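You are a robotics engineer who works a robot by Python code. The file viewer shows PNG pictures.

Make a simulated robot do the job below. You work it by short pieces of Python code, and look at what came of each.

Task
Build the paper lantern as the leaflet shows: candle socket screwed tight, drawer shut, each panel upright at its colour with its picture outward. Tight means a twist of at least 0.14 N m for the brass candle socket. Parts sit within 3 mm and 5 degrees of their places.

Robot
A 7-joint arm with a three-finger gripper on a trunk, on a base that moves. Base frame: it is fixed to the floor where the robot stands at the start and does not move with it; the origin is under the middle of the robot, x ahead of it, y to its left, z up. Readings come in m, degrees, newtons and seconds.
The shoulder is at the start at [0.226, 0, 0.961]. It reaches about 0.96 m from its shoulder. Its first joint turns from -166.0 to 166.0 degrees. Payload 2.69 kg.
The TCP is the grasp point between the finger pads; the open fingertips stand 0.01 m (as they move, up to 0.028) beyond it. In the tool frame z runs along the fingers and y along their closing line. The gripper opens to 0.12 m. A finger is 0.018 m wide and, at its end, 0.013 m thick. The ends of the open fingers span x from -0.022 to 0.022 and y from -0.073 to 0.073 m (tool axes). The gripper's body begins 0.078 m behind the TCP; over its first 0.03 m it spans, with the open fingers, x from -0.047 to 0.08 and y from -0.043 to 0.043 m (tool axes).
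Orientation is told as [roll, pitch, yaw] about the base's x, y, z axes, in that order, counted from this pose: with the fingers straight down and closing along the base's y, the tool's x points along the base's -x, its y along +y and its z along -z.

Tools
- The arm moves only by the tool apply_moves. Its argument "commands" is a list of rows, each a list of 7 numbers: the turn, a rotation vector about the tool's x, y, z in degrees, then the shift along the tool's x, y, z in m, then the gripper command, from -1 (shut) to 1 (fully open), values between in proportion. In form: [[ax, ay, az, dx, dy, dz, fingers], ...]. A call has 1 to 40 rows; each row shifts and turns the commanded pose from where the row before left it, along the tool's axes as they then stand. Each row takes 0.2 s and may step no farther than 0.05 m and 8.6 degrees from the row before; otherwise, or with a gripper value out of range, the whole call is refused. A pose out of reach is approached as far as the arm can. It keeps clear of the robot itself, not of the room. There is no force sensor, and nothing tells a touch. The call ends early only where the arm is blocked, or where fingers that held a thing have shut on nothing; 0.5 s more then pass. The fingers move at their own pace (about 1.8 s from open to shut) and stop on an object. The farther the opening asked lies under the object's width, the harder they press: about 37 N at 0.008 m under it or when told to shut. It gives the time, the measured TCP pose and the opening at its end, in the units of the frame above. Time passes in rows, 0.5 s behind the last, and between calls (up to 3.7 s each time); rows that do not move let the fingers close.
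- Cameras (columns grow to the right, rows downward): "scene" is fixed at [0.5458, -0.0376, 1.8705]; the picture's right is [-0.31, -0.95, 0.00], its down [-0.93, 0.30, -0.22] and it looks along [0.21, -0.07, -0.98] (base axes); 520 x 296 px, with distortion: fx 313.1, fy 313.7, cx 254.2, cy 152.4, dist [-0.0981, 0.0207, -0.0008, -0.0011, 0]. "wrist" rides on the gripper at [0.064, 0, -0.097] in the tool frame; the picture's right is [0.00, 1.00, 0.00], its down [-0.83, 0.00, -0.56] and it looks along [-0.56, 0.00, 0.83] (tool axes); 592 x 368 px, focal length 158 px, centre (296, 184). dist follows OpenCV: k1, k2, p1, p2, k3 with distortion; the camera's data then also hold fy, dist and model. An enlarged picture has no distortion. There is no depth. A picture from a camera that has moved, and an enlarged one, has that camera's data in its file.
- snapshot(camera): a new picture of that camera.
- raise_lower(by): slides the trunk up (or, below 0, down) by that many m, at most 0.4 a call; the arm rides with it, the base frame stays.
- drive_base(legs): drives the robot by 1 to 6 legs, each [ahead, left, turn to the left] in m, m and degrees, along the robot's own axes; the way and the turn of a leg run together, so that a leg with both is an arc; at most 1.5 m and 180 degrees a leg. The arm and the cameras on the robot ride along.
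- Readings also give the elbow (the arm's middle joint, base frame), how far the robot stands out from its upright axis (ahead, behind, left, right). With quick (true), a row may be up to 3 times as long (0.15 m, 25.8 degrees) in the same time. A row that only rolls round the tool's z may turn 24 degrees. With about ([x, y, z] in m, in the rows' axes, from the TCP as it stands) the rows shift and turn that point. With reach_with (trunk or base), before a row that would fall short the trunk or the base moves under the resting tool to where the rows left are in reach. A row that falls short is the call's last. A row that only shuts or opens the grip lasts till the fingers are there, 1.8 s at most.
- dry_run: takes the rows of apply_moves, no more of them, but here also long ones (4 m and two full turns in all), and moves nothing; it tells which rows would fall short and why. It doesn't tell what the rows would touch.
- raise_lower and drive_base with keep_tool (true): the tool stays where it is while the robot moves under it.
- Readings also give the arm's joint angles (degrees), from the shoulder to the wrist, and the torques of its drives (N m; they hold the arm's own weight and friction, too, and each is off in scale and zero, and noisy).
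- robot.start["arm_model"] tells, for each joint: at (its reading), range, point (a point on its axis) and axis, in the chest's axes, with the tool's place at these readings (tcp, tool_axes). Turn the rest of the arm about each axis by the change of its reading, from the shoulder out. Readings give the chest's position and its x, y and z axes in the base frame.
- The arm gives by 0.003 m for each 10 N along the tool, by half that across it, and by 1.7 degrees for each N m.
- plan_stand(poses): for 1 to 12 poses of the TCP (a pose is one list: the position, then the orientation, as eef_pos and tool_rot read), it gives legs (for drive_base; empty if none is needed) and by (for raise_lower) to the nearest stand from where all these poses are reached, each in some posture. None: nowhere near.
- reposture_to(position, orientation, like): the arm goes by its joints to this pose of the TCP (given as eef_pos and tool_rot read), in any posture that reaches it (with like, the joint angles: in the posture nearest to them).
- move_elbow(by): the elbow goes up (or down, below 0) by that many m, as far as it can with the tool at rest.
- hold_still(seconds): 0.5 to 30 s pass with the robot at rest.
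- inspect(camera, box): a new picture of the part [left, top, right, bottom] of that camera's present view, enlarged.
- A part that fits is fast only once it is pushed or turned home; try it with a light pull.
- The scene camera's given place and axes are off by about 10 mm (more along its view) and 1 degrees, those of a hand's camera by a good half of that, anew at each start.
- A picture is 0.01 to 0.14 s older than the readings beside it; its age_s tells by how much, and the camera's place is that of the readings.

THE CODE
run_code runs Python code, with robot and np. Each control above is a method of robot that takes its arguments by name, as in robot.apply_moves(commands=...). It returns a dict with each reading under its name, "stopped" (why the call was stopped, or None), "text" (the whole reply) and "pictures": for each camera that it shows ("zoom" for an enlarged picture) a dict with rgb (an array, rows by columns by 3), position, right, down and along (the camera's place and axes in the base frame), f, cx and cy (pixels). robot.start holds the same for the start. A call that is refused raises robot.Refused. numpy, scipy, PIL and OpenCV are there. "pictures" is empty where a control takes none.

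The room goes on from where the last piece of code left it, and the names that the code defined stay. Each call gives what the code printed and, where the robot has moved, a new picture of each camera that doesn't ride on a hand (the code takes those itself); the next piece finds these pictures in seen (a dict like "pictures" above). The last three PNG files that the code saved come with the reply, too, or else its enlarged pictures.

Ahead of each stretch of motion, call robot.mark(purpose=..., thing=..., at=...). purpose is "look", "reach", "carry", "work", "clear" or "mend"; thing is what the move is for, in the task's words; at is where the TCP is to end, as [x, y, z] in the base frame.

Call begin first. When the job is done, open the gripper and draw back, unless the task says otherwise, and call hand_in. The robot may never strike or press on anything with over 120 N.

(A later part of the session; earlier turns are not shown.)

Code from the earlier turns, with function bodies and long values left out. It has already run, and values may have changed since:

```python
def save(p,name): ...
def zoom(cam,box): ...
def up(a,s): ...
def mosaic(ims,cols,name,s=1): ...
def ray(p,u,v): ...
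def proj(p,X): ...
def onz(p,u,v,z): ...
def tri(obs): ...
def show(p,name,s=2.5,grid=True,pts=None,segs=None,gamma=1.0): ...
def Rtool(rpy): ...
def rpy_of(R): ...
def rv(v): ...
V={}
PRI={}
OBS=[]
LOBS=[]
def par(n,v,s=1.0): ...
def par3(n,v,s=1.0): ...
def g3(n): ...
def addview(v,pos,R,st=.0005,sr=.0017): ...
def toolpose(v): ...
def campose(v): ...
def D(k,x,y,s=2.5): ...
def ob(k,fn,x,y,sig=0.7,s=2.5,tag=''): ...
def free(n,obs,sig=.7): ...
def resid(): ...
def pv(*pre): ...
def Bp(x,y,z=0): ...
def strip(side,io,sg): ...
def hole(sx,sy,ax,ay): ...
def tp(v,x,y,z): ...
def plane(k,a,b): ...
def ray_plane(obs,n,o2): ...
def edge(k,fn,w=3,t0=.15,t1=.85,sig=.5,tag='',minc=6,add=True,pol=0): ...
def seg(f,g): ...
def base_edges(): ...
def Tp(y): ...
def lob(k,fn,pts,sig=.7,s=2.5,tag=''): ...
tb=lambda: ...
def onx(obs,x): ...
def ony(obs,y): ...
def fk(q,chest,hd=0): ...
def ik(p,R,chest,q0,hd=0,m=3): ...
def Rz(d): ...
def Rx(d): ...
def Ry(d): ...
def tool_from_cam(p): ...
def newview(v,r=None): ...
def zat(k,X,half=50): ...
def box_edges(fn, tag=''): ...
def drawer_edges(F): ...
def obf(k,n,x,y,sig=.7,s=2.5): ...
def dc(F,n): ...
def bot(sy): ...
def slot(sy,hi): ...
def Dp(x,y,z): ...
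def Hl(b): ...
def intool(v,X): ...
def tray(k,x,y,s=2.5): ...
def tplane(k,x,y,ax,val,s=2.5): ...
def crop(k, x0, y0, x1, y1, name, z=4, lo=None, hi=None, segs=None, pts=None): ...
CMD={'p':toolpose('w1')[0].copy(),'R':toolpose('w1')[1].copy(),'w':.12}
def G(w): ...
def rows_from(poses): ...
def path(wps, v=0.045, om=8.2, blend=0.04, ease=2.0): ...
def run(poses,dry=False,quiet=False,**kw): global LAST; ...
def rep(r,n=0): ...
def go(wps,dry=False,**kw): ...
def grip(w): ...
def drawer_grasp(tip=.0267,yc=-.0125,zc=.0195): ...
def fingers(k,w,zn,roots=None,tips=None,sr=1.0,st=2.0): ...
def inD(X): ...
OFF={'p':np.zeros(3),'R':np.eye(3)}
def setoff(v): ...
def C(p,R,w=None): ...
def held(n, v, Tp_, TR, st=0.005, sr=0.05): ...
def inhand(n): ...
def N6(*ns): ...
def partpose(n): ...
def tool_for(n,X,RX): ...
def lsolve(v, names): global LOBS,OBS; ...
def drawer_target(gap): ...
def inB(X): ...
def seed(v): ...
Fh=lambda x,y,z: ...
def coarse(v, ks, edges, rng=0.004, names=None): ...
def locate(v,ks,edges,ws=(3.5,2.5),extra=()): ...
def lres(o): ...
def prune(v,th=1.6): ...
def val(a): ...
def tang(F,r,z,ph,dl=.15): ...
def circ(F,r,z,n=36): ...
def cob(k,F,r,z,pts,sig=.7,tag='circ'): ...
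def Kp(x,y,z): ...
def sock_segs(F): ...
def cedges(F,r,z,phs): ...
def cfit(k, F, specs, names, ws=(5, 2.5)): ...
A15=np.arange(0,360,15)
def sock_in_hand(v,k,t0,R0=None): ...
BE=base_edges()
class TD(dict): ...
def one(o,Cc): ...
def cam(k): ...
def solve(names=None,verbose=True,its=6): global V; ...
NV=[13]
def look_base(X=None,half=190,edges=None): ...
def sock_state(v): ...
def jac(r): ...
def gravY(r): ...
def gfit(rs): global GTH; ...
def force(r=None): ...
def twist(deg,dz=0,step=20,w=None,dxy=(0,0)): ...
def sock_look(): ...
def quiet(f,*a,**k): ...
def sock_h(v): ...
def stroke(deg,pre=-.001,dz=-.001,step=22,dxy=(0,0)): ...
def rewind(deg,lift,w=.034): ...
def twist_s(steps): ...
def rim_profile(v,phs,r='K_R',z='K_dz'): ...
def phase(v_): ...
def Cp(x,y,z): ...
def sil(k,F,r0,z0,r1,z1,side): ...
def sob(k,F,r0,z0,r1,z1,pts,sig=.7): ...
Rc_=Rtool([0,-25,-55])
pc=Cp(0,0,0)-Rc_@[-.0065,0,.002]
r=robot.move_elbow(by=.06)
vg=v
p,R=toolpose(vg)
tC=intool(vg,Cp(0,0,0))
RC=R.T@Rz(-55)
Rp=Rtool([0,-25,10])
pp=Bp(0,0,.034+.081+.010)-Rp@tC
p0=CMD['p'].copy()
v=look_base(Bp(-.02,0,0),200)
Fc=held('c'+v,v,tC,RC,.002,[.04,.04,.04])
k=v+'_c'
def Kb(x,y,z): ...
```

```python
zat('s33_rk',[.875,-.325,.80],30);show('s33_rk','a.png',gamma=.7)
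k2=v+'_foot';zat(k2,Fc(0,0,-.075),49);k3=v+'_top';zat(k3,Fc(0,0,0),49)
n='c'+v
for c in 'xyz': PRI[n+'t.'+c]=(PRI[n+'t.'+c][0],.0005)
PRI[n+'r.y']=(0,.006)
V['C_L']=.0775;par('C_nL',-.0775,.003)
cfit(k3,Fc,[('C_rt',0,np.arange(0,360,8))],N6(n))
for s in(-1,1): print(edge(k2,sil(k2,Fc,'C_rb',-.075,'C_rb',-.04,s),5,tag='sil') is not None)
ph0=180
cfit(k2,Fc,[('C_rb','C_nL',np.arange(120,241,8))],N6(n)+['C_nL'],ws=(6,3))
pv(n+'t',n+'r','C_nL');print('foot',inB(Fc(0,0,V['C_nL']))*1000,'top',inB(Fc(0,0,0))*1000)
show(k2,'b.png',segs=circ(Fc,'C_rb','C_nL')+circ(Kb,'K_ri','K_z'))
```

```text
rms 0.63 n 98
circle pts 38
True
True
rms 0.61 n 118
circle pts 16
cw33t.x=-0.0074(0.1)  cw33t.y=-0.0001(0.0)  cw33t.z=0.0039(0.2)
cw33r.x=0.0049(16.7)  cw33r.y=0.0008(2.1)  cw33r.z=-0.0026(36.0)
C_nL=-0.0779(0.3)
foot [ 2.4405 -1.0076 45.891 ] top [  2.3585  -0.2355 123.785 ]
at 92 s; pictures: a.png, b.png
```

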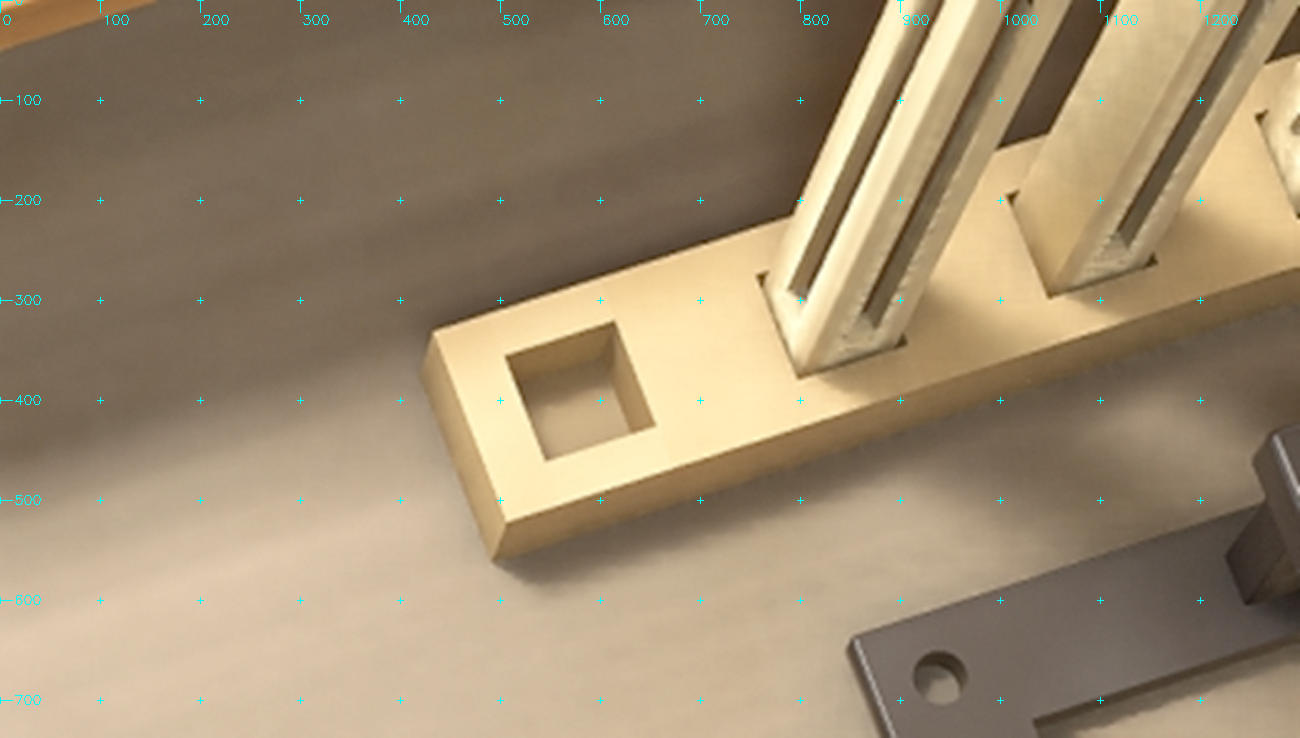

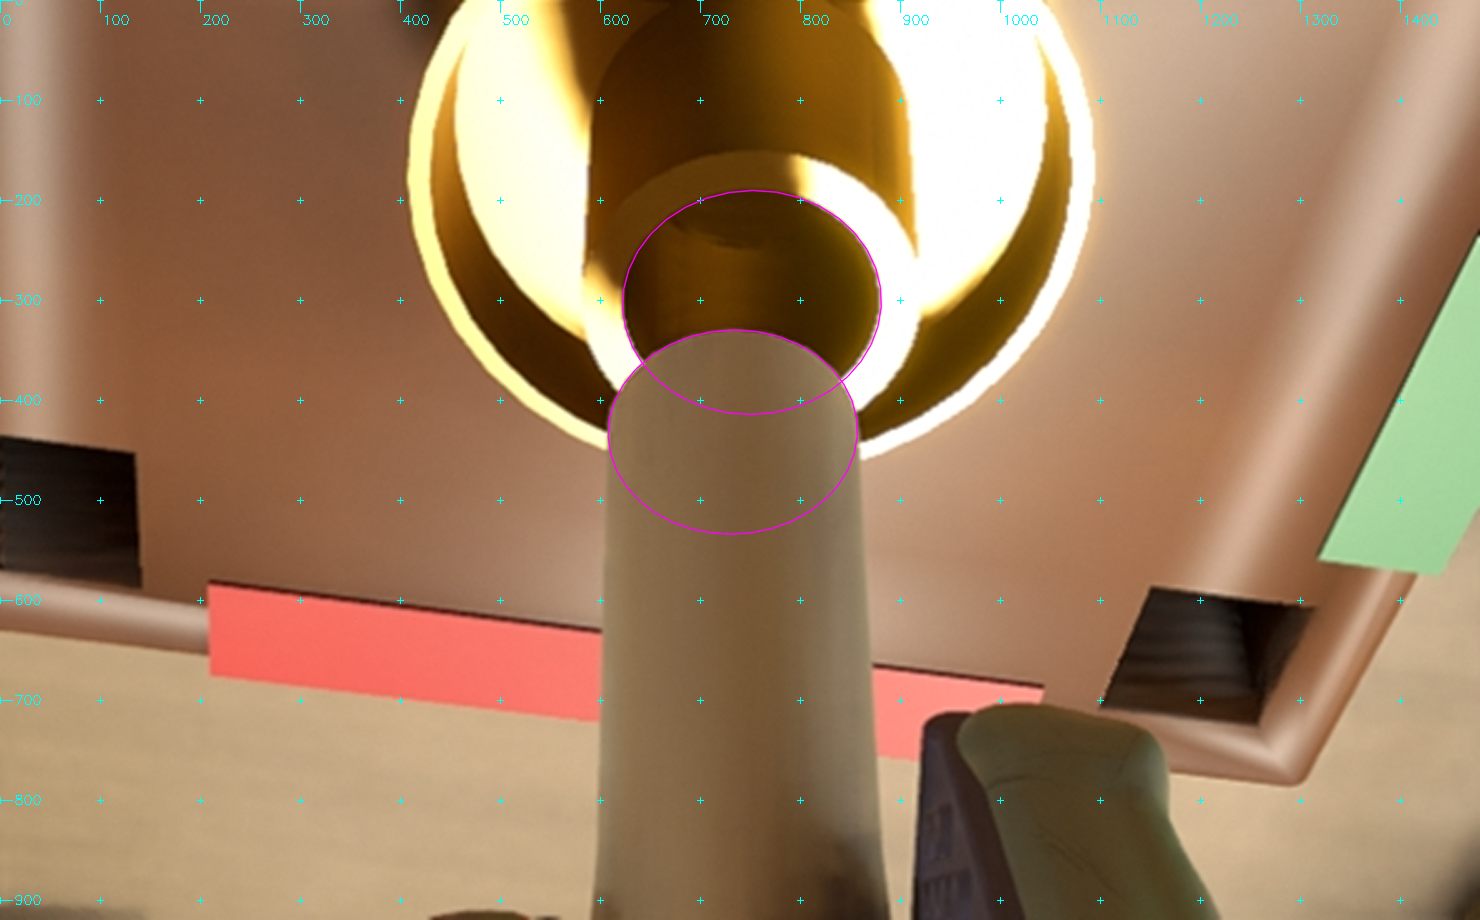

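```python
CH=n
def Fheld(n,v):
    def F(x,y,z):
        p,R=toolpose(v);t,S=inhand(n);return p+R@(t+S@np.array([x,y,z]))
    return F
def upright(n,v):
    # tool orientation that sets the held part's z axis vertical
    R=toolpose(v)[1];a=(R@inhand(n)[1])[:,2];return rv(np.cross(a,[0,0,1]))@R
def put(n,loc,X,R):
    t,S=inhand(n);return C(np.asarray(X)-R@(t+S@np.array(loc)),R)
Ru=upright(CH,v);foot=[0,0,V['C_nL']]
go([put(CH,foot,Bp(0,0,.0385),Ru)],v=.004,ease=1)
v=look_base(Bp(-.02,0,0),200);Fc=Fheld(CH,v);print('foot',inB(Fc(*foot))*1000,'top',inB(Fc(0,0,0))*1000)
k2=v+'_foot';zat(k2,Fc(*foot),49);show(k2,'b.png',s=1.5,grid=False,segs=circ(Fc,'C_rb','C_nL')+circ(Kb,'K_ri','K_z'))
```

```text
rows 3 t 92.5 eef [0.6602, -0.2432, 0.9422] [0.4, -25.1, 9.4] err mm [-2.2 -1.  -1.4] deg [-0.3  -0.12 -0.58] open 0.021
   q [-22.2, 112.9, 71.6, 140.9, 80.6, 99.8, 50.3] tau [0.33, 11.86, -7.8, -4.47, 0.47, 0.45, -0.1] elbow [0.7196, 0.0649, 1.1844] chest z 1.0316
rms 0.55 n 58
edges 30 kept 29
true-cmd [-1.18 -1.6  -1.39] [-0.34 -0.19 -0.44]
foot [ 0.6678 -0.4244 39.2341] top [  0.3316  -0.3559 117.1312]
at 92 s; pictures: scene, b.png
```

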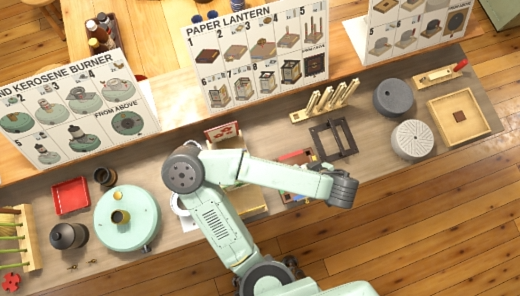

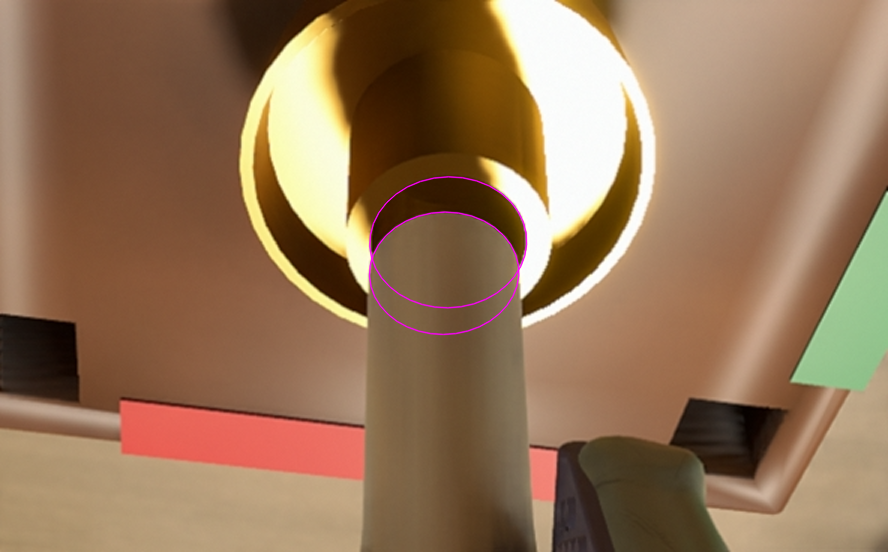

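```python
a=put(CH,foot,Bp(0,0,.0375),Ru);b=put(CH,foot,Bp(0,0,.029),Ru)
go([a,b],v=.004,ease=1,blend=0)
def cand_look():
    v=look_base(Bp(-.02,0,0),200);Fc=Fheld(CH,v);print('foot',inB(Fc(*foot))*1000,'top',inB(Fc(0,0,0))*1000);force()
    k2=v+'_foot';zat(k2,Fc(0,0,-.045),100);show(k2,'b.png',s=2,grid=False,segs=circ(Fc,'C_rb','C_nL')+circ(Fc,'C_rt',0));return v
v=cand_look()
```

```text
rows 4 t 93.6 eef [0.6611, -0.2426, 0.9309] [0.6, -24.9, 9.3] err mm [-1.  -0.7 -2.5] deg [-0.2  -0.14 -0.59] open 0.021
   q [-22.0, 112.4, 73.2, 141.4, 81.7, 99.0, 49.9] tau [1.28, 11.56, -7.72, -4.03, 0.15, 0.47, -0.07] elbow [0.7224, 0.0596, 1.1775] chest z 1.0316
rms 0.59 n 56
edges 30 kept 28
true-cmd [-1.02 -1.34 -1.27] [-0.27 -0.11 -0.43]
foot [ 0.0498  0.3516 29.1105] top [  0.1585   0.2584 107.0082]
force by hand [-1.9  0.4  1.3] twist 0.039
at 94 s; pictures: scene, b.png
```

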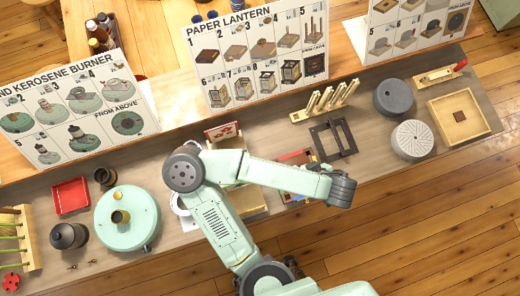

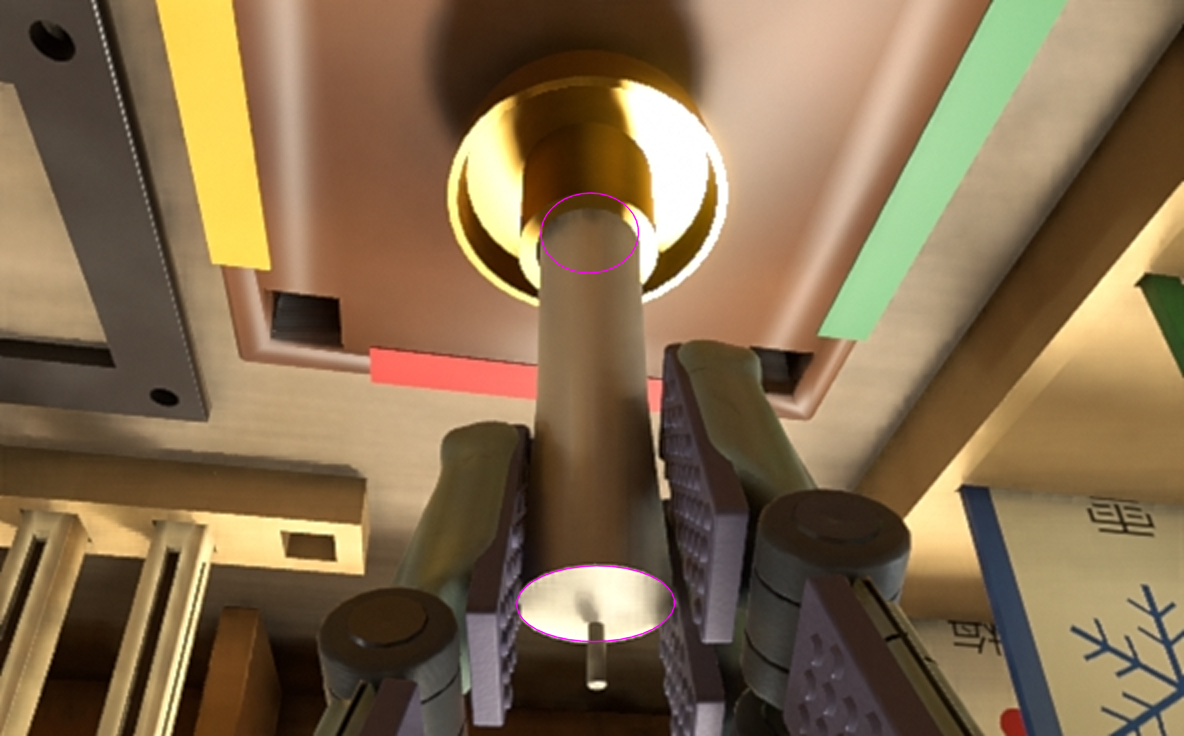

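```python
robot.mark(purpose='work',thing='candle',at=(CMD['p']+OFF['p']-[0,0,.015]).tolist())
go([(CMD['p']+[0,-.0002,-.0165],None,None)],v=.005,ease=1.5)
v=cand_look()
```

```text
rows 5 t 94.9 eef [0.6604, -0.2427, 0.9174] [0.6, -25.0, 9.2] err mm [-1.7 -0.6  0.5] deg [-0.19 -0.24 -0.69] open 0.021
   q [-21.5, 111.8, 75.9, 142.6, 84.0, 97.9, 48.5] tau [0.23, 11.14, -6.65, -3.54, -0.08, 0.32, -0.05] elbow [0.7258, 0.0595, 1.1742] chest z 1.0317
rms 0.63 n 52
edges 26 kept 26
true-cmd [-1.78 -1.05  0.06] [-0.25 -0.25 -0.47]
foot [-0.5151  0.474  13.9549] top [-0.5945  0.3542 91.8526]
force by hand [-0.3  1.1 -2.9] twist 0.059
at 95 s; pictures: scene, b.png
```

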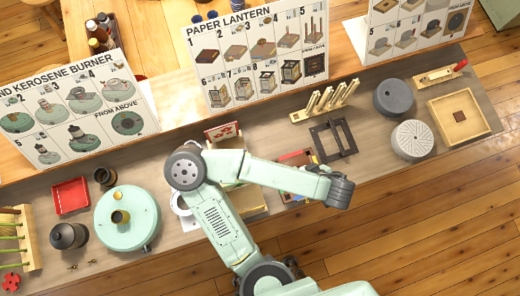

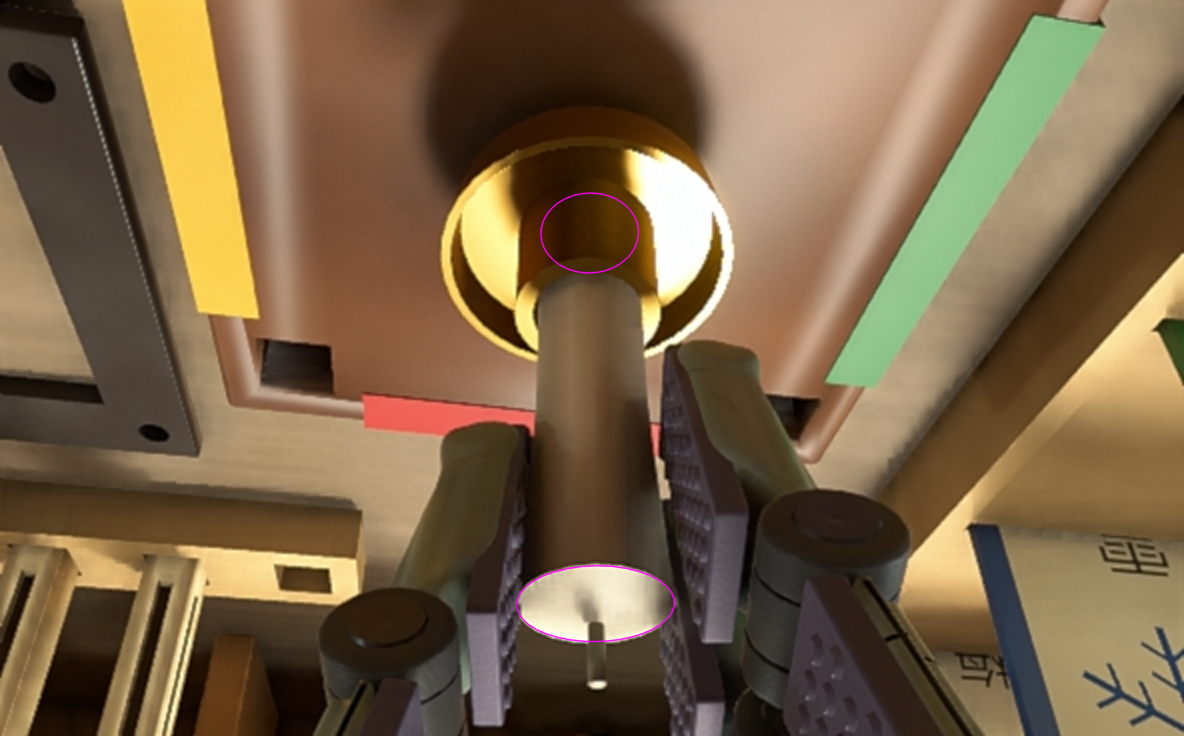

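```python
go([(CMD['p']+[0,0,-.0035],None,None)],v=.003,ease=1)
v=cand_look()
def cand_top(v):
    n='ct'+v;F=held(n,v,*inhand(CH),.002,.01);quiet(cfit,v+'_foot',F,[('C_rt',0,np.arange(0,360,10))],N6(n));print('top seen',(inB(F(0,0,0))*1000).round(2))
cand_top(v)
go([(CMD['p']+[0,0,.0068],None,None)],v=.004,ease=1)
v=cand_look();cand_top(v)
```

```text
rows 3 t 95.6 eef [0.6604, -0.2429, 0.9172] [0.6, -25.0, 9.3] err mm [-1.7 -0.8  3.8] deg [-0.19 -0.24 -0.59] open 0.021
   q [-21.3, 111.8, 76.1, 142.5, 84.1, 97.9, 48.4] tau [1.34, 10.46, -4.52, -2.12, -0.44, -0.39, -0.17] elbow [0.7253, 0.0592, 1.1686] chest z 1.0319
rms 0.57 n 52
edges 27 kept 26
true-cmd [-1.8  -1.03  3.37] [-0.22 -0.26 -0.38]
foot [-0.5225  0.5502 13.7757] top [-0.6214  0.3836 91.6733]
force by hand [-1.2  0.  -9.8] twist -0.061
top seen [-1.    0.41 91.92]
rows 3 t 96.7 eef [0.6606, -0.2426, 0.9189] [0.4, -24.6, 9.5] err mm [-1.5 -0.5 -1.3] deg [-0.43  0.13 -0.47] open 0.021
   q [-21.8, 111.8, 75.4, 142.4, 83.7, 97.9, 48.9] tau [1.09, 12.81, -7.16, -3.77, 0.23, 0.81, -0.08] elbow [0.7231, 0.0634, 1.1746] chest z 1.0316
rms 0.72 n 54
edges 27 kept 27
true-cmd [-1.13 -0.53 -1.38] [-0.43  0.07 -0.41]
foot [-0.2954  0.7588 15.7701] top [ 0.0521  0.8792 93.6671]
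force by hand [-1.1  1.4  1.8] twist 0.029
top seen [ 0.22  0.96 93.61]
at 97 s; pictures: scene, b.png
```

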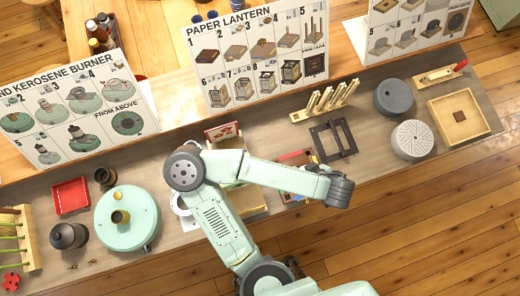

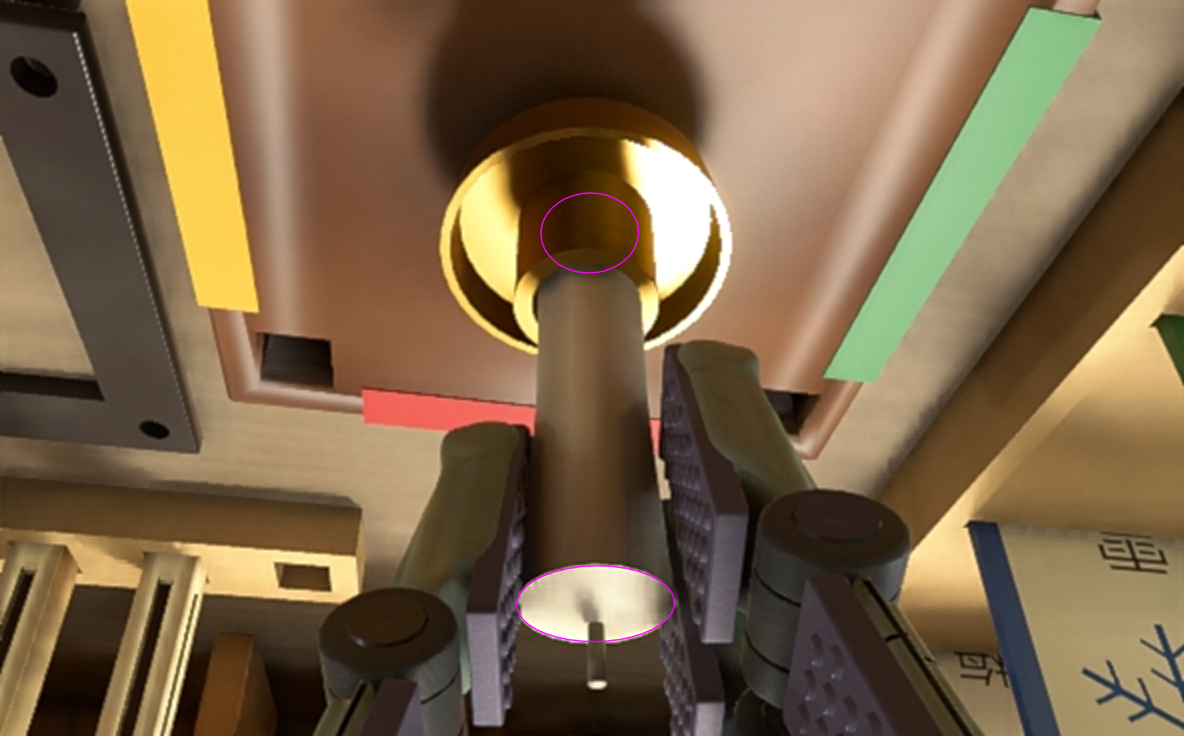

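```python
go([(CMD['p']+[.0002,-.0006,-.0105],None,.013)],v=.004,ease=1)
v=quiet(cand_look);force();cand_top(v)
go([(CMD['p']+[0,0,.0096],None,None)],v=.005,ease=1)
v=quiet(cand_look);force();cand_top(v);setoff(v)
```

```text
rows 4 t 97.7 eef [0.6607, -0.2424, 0.9165] [0.9, -25.4, 9.4] err mm [-1.6  0.3  6.8] deg [ 0.15 -0.59 -0.36] open 0.021
   q [-20.8, 112.2, 76.6, 142.4, 84.4, 98.1, 48.1] tau [1.07, 7.96, -2.32, -0.78, -1.05, -1.24, -0.17] elbow [0.7266, 0.0573, 1.1746] chest z 1.032
force by hand [ -0.8  -0.4 -19.8] twist -0.061
top seen [-1.72 -0.07 92.27]
rows 3 t 98.6 eef [0.6609, -0.2424, 0.9183] [0.7, -24.7, 9.4] err mm [-1.4  0.3 -1. ] deg [-0.15  0.07 -0.44] open 0.021
   q [-21.4, 112.0, 75.8, 142.3, 83.7, 97.9, 48.7] tau [0.37, 11.74, -8.03, -4.16, 0.4, 0.51, -0.03] elbow [0.7225, 0.062, 1.1741] chest z 1.0318
force by hand [-0.3  0.4  1.4] twist 0.079
top seen [-1.3  -0.04 93.52]
true-cmd [-1.44 -0.77 -1.4 ] [-0.16 -0.04 -0.35]
at 99 s; pictures: scene, b.png
```

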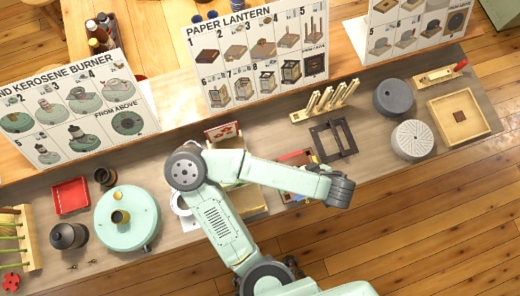

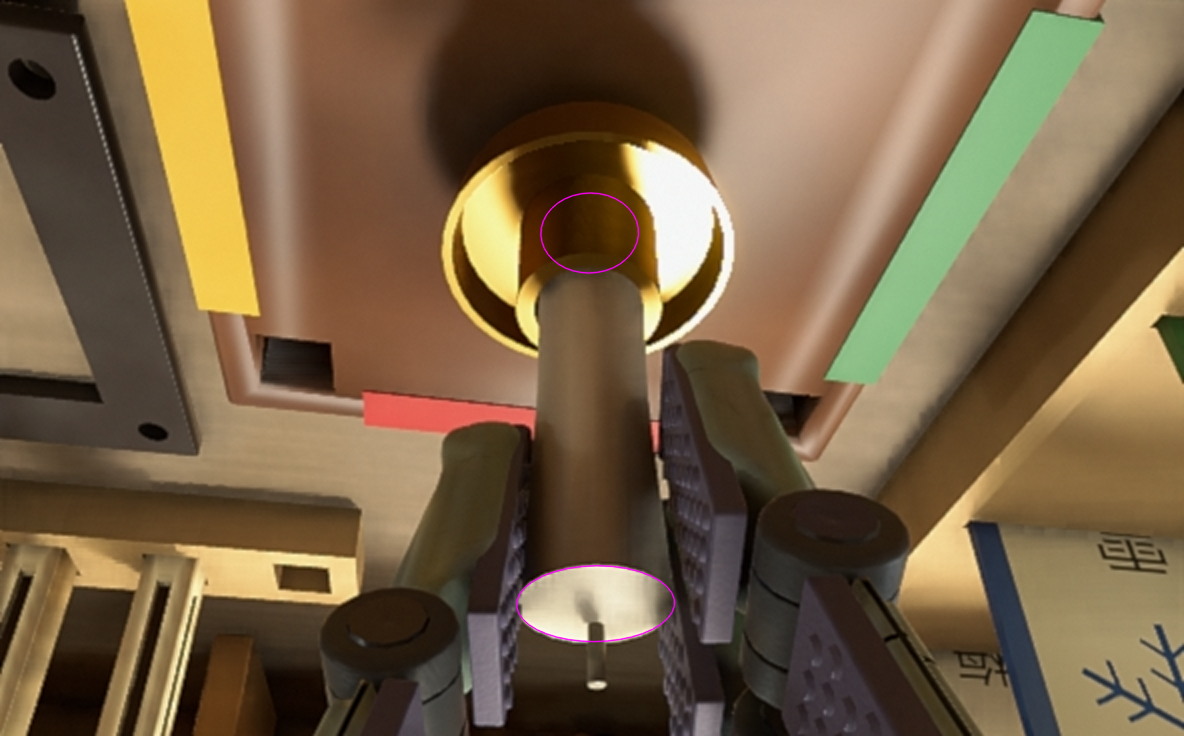

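```python
k=v+'_posts';zat(k,[.875,-.42,.87],110);show(k,'a.png',gamma=.8)
par('Q_h',.0085,.002);par('Q_top',.972,.005);par('Q_g',.003,.001);par('Q_gd',.006,.002);par('Q_g0',.806,.005)
for i in range(1,5): par('Q%d.x'%i,.8750+.0004*i,.003);par('Q%d.y'%i,-.3133-.046*i,.003)
def Qp(i): return lambda x,y,z:np.array([V['Q%d.x'%i],V['Q%d.y'%i],V['Q_top']])+rv([0,0,V['B_th']])@np.array([x,y,z])
def post_edges(F,L=.168): return box_edges(lambda a,b,c:F((2*a-1)*V['Q_h'],(2*b-1)*V['Q_h'],(c-1)*val(L)))
S_=[e() for i in range(1,5) for e,t in post_edges(Qp(i))]
show('s0_posts','b.png',segs=S_);show('w2_rk','c.png',segs=S_[:12]);VP=v
```

```text
at 99 s; pictures: a.png, b.png, c.png
```

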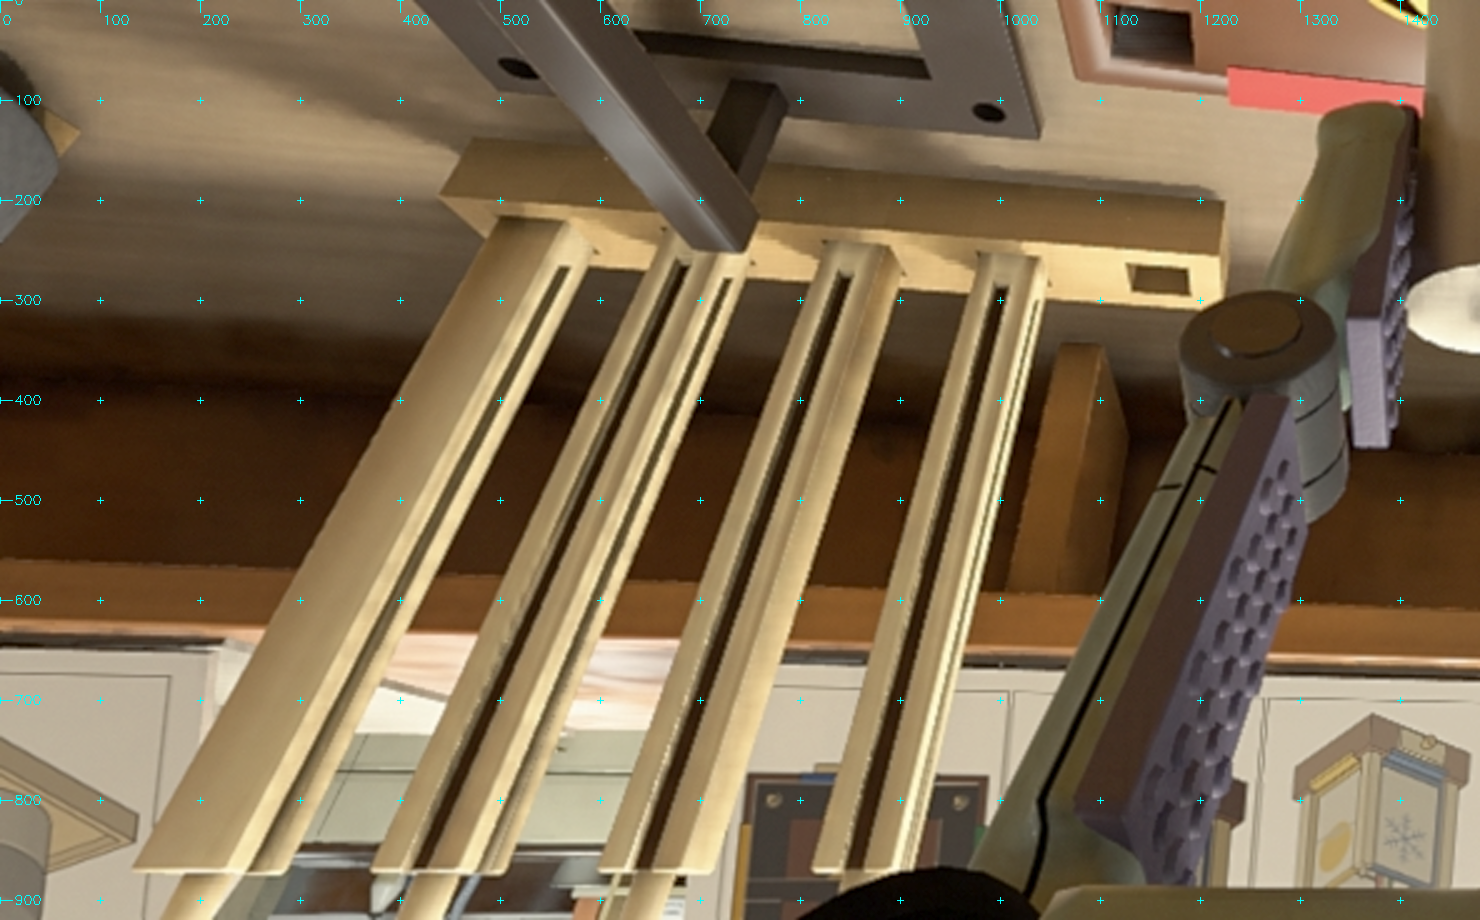

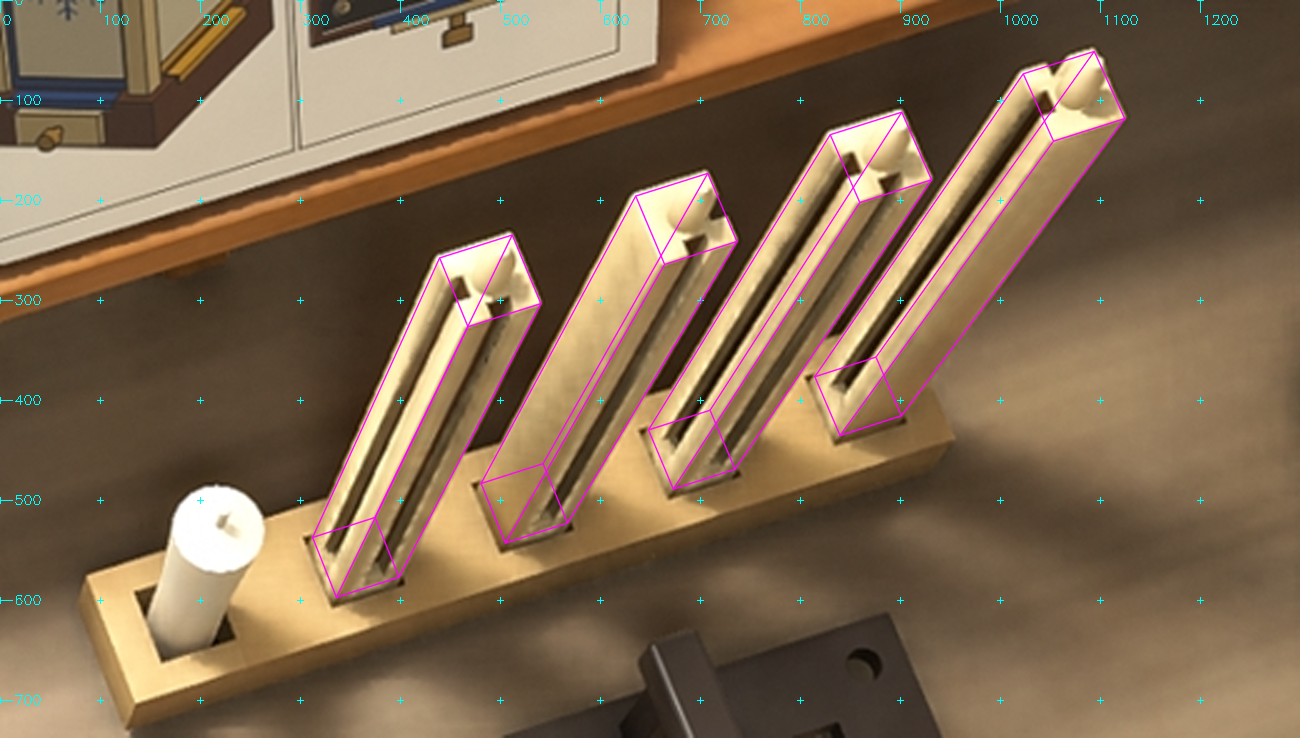

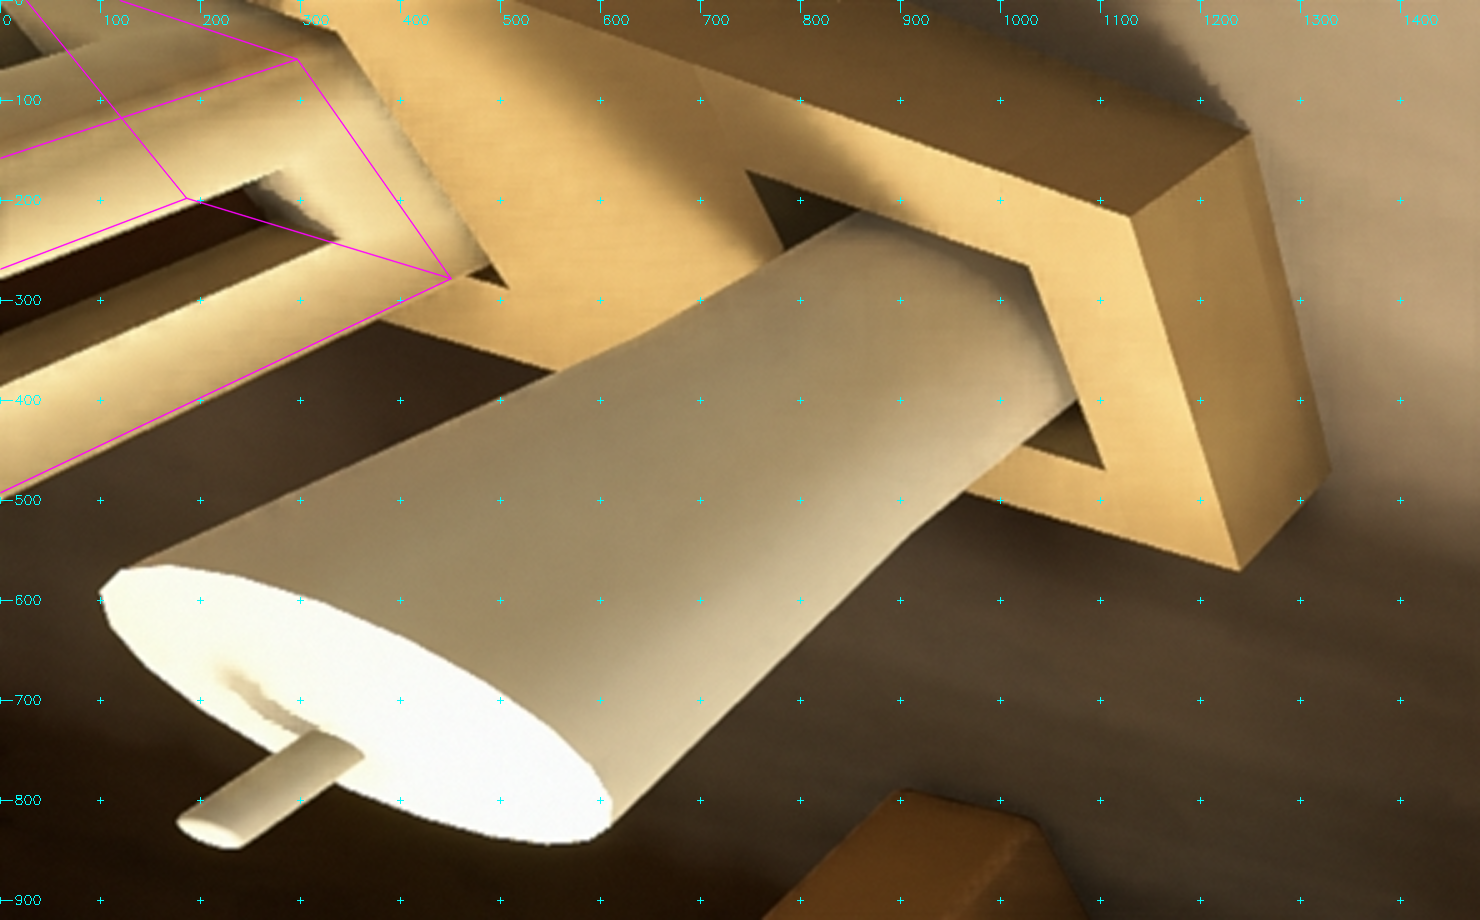

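```python
kp=VP+'_posts'
for it in range(2):
    LOBS[:]=[o for o in LOBS if o[4]!='post']
    for i in range(1,5):
        E=dict((t,e) for e,t in post_edges(Qp(i)))
        for k in ['s0_posts',kp]:
            for t in['z00','z11']: edge(k,E[t],3,.25 if k==kp else .1,.6 if k==kp else .9,tag='post')
        for t in ['y11','x01']: edge('s0_posts',E[t],2.5,tag='post')
        if i==1:
            for k in['w2_rk','w31_c','w32_c']: edge(k,E['z11'],4,.05,.4,tag='post',sig=1)
    lsolve(['s0',VP,'w2','w31','w32'],[n for n in V if n[0]=='Q'])
pv('Q','Q1','Q2','Q3','Q4')
go([(CMD['p']+[.0008,0,-.002],None,None)],v=.003,ease=0.01)
robot.mark(purpose='clear',thing='candle',at=(CMD['p']-CMD['R'][:,2]*.05).tolist())
grip(.034)
Rq=Rtool([0,0,90+np.degrees(V['B_th'])])
def post_grasp(i): return Qp(i)(0,0,-.003)
robot.mark(purpose='reach',thing='post',at=post_grasp(4).tolist())
p0=CMD['p'].copy()
go([(p0-CMD['R'][:,2]*.03+[0,0,.03],None,.034),([.80,-.42,1.05],Rtool([0,-3,80]),.032),C(post_grasp(4)+[0,0,.075],Rq,.032),C(post_grasp(4)+[0,0,.036],Rq,.032)],blend=.03)
NV[0]+=1;v='w%d'%NV[0];newview(v);k=v+'_p';zat(k,Qp(4)(0,0,-.03),110)
show(k,'a.png',segs=[e() for i in range(1,5) for e,t in post_edges(Qp(i))],gamma=.9)
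zat('s39_base',Bp(-.0,0,0),52);show('s39_base','b.png',s=2,segs=circ(Bp,'C_rt',.092))
```

```text
rms 0.66 n 367
rms 0.66 n 367
Q_h=0.0089(0.0)  Q_top=0.9707(0.4)  Q_g=0.0030(1.0)  Q_gd=0.0060(2.0)  Q_g0=0.8060(5.0)
Q1.x=0.8758(0.2)  Q1.y=-0.3597(0.2)
Q2.x=0.8766(0.2)  Q2.y=-0.4059(0.2)
Q3.x=0.8770(0.2)  Q3.y=-0.4521(0.2)
Q4.x=0.8775(0.2)  Q4.y=-0.4983(0.2)
rows 1 t 99.0 eef [0.6608, -0.243, 0.9166] [0.6, -24.7, 9.4] err mm [-2.3 -0.3 -0.7] deg [-0.24  0.06 -0.49] open 0.021
   q [-21.5, 111.9, 76.0, 142.4, 83.9, 97.8, 48.6] tau [0.07, 11.56, -7.05, -3.32, 0.2, 0.59, 0.0] elbow [0.7225, 0.062, 1.1741] chest z 1.0321
rows 1 t 99.8 eef [0.6618, -0.2429, 0.916] [0.7, -24.7, 9.4] err mm [-1.3 -0.2 -1.3] deg [-0.15  0.07 -0.44] open 0.0341
   q [-21.5, 111.9, 76.1, 142.4, 84.0, 97.8, 48.7] tau [1.23, 12.7, -7.88, -3.72, 0.38, 0.41, -0.12] elbow [0.7225, 0.062, 1.1741] chest z 1.032
rows 16 t 103.6 eef [0.8776, -0.501, 1.0037] [0.0, 0.1, 90.4] err mm [-1.3 -3.5 -1.4] deg [-0.26 -0.05 -0.44] open 0.0311
   q [23.6, 110.3, 94.9, 40.8, 72.9, 102.1, 24.3] tau [1.0, 26.29, -6.96, -2.61, -0.09, 0.01, -0.08] elbow [0.7008, -0.1958, 1.15] chest z 1.032
w41 cam-eef (tool mm) [1.1 0.5 0.1] deg [-0.03 -0.04 -0.34]
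at 104 s; pictures: scene, a.png, b.png
```

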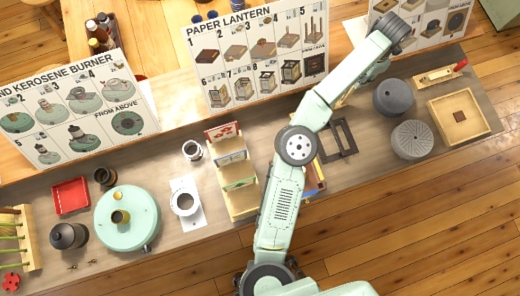

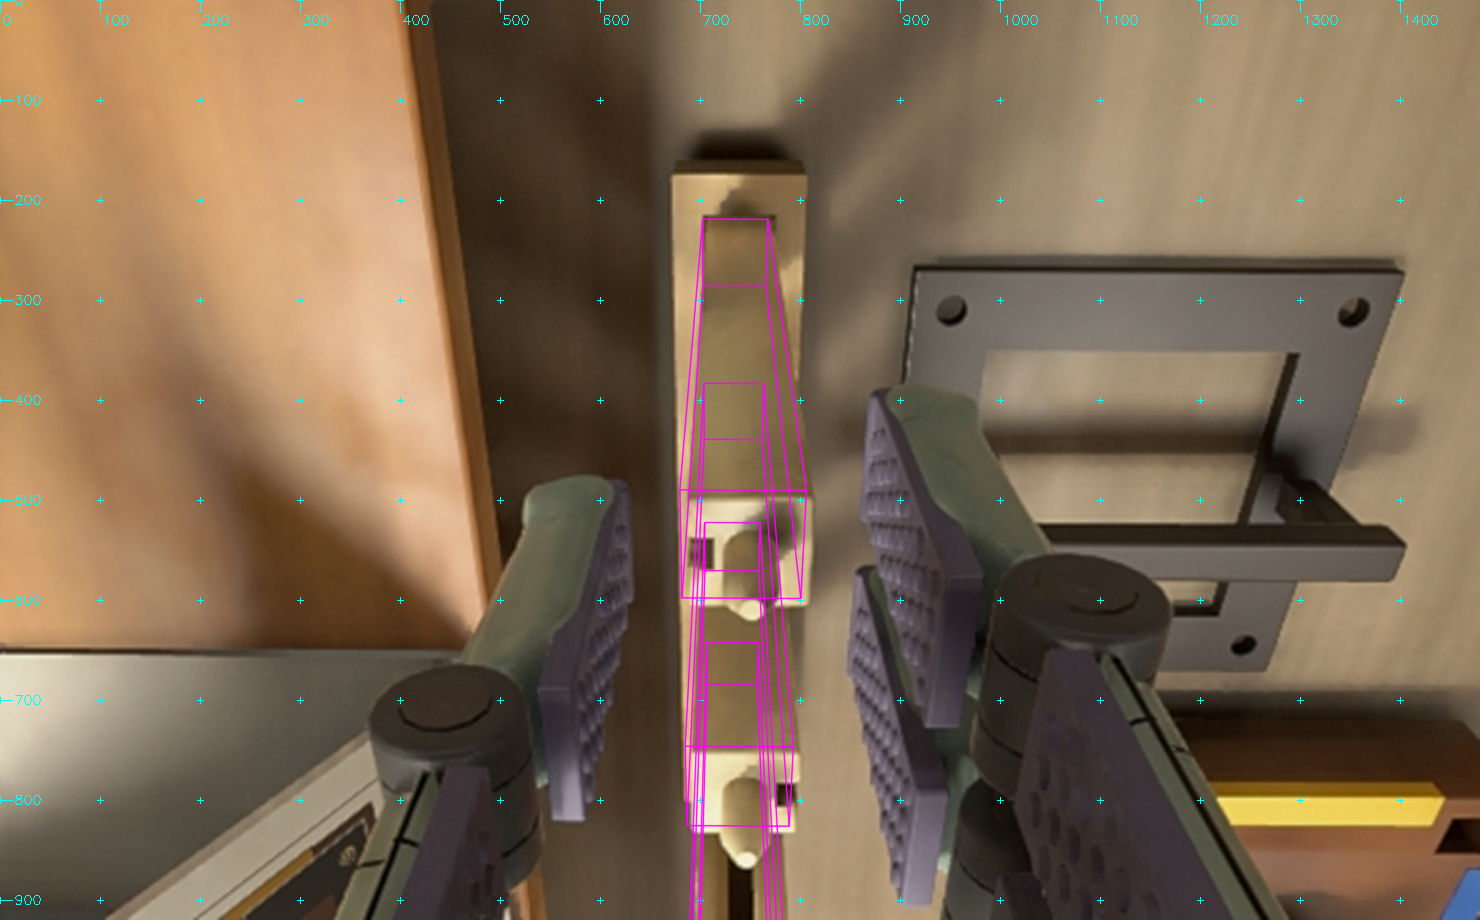

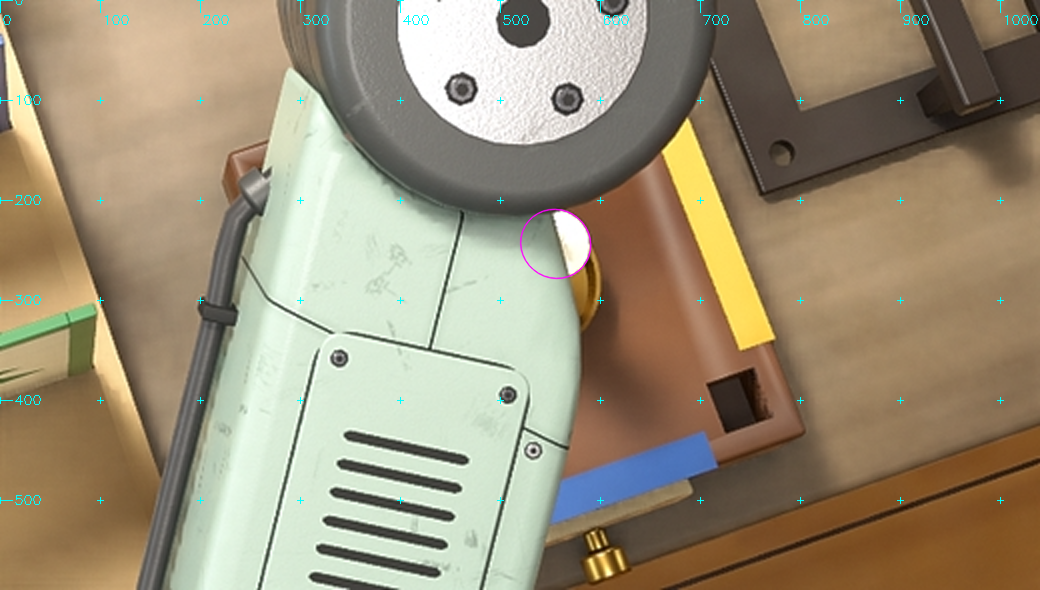

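```python
def post_top_edges(F):
    E=dict((t,e) for e,t in post_edges(F,.05));return [(E[t],t) for t in['x01','x11','y01','y11','z00','z10']]
quiet(locate,v,[k],post_top_edges(Qp(4)));setoff(v);print(intool(v,Qp(4)(0,0,0))*1000)
go([C(post_grasp(4)+[0,0,.024],Rq,.032),C(post_grasp(4),Rq,.032)],v=.015,ease=1.5,blend=.005)
def look_post(i):
    NV[0]+=1;v='w%d'%NV[0];quiet(newview,v);k=v+'_p';zat(k,Qp(i)(0,0,-.03),110)
    for c in'xy': PRI[v+'t.'+c]=(0,.0015)
    quiet(locate,v,[k],post_top_edges(Qp(i)));setoff(v);print('post top in tool',intool(v,Qp(i)(0,0,0))*1000)
    show(k,'a.png',s=2,grid=False,segs=[e() for e,t in post_edges(Qp(i))],gamma=.9);return v
v=look_post(4)
```

```text
true-cmd [-0.51 -4.92 -2.04] [-0.26 -0.07 -0.28]
[-4.2147  0.9071 32.3501]
rows 4 t 104.7 eef [0.8761, -0.4955, 0.9692] [0.0, 0.1, 90.4] err mm [-1.9 -2.1 -0.5] deg [-0.36 -0.07 -0.38] open 0.0311
   q [19.7, 108.3, 94.9, 48.2, 73.1, 98.5, 21.2] tau [0.2, 25.78, -7.95, -2.6, -0.07, -0.04, -0.19] elbow [0.7155, -0.1764, 1.1436] chest z 1.0321
true-cmd [-0.12 -3.74 -0.63] [-0.31 -0.11 -0.21]
post top in tool [ 1.186   0.4036 -1.594 ]
at 105 s; pictures: scene, a.png
```

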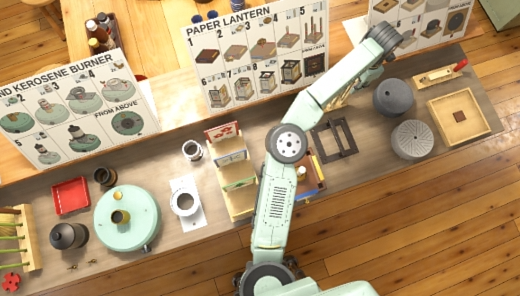

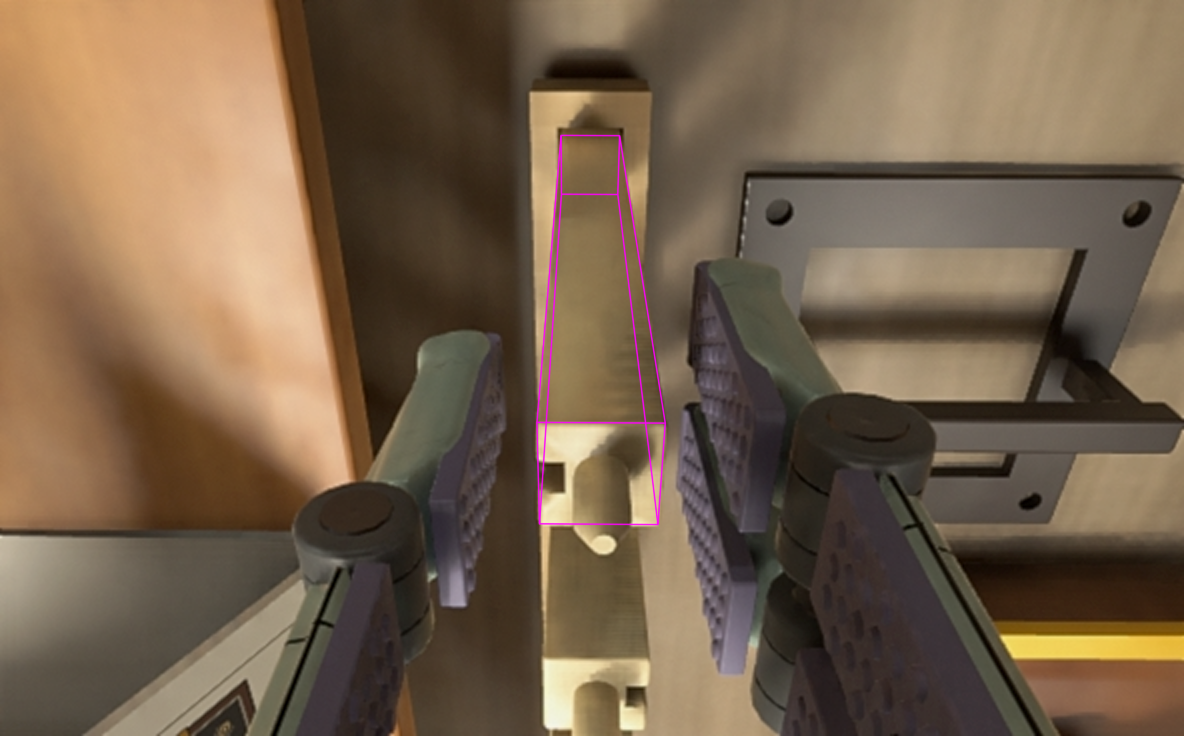

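```python
par('Q_L',.188,.004)
def pick_post(i,v):
    grip(.008)
    p,R=toolpose(v);t=intool(v,Qp(i)(0,0,0));t[1]=0;return t,R.T@rv([0,0,V['B_th']])
tQ,RQ=pick_post(4,v)
def holeP(sx,sy,z=0): return Bp(sx*V['B_hp'],sy*V['B_hp'],z)
R0q=Rtool([0,0,np.degrees(V['B_th'])])
pp=holeP(-1,1,V['Q_L']+.012)-R0q@tQ
robot.mark(purpose='carry',thing='post',at=(pp-[0,0,.035]).tolist())
p0=CMD['p'].copy();OFF['p']=np.array([-.0014,-.001,-.0014]);OFF['R']=rv(np.radians([-.2,0,-.35]))
go([(p0+[0,0,.035],None,None),(p0+[-.035,.005,.088],None,None),C([.605,-.31,pp[2]+.035],R0q),C(pp+[0,0,.03],R0q),C(pp,R0q)],blend=[.012,.03,.04,.012],v=.04,ease=3)
v=look_base(Bp(0,0,0),130)
QH='q'+v;Fq=held(QH,v,tQ,RQ,[.001,.0005,.001],.01);k=v+'_foot';zat(k,Fq(0,0,-V['Q_L']),49)
show(v+'_base','a.png',segs=[e() for e,t in BE]);show(k,'b.png',gamma=.7);k2=v+'_p';zat(k2,Fq(0,0,-.04),110);show(k2,'c.png',segs=[e() for e,t in post_edges(Fq,'Q_L')])
```

```text
rows 1 t 105.7 eef [0.8762, -0.4954, 0.9693] [0.0, 0.1, 90.4] err mm [-1.8 -2.  -0.4] deg [-0.36 -0.07 -0.38] open 0.0181
   q [19.7, 108.3, 94.9, 48.3, 73.1, 98.4, 21.2] tau [0.65, 25.96, -8.02, -2.5, -0.12, 0.06, -0.1] elbow [0.7155, -0.1764, 1.1436] chest z 1.032
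rows 21 t 110.2 eef [0.6116, -0.1817, 1.0228] [0.3, 0.1, 0.4] err mm [ 0.4 -0.1 -1.8] deg [ 0.1   0.1  -0.44] open 0.0181
   q [-38.0, 107.2, 51.5, 134.3, 49.9, 102.9, 72.7] tau [0.11, 11.73, -7.51, -5.51, -0.02, -0.01, -0.16] elbow [0.6869, 0.1605, 1.1572] chest z 1.0291
rms 0.96 n 38
edges 21 kept 19
true-cmd [ 0.97  0.26 -2.56] [ 0.07  0.08 -0.28]
at 110 s; pictures: scene, a.png, b.png, c.png
```

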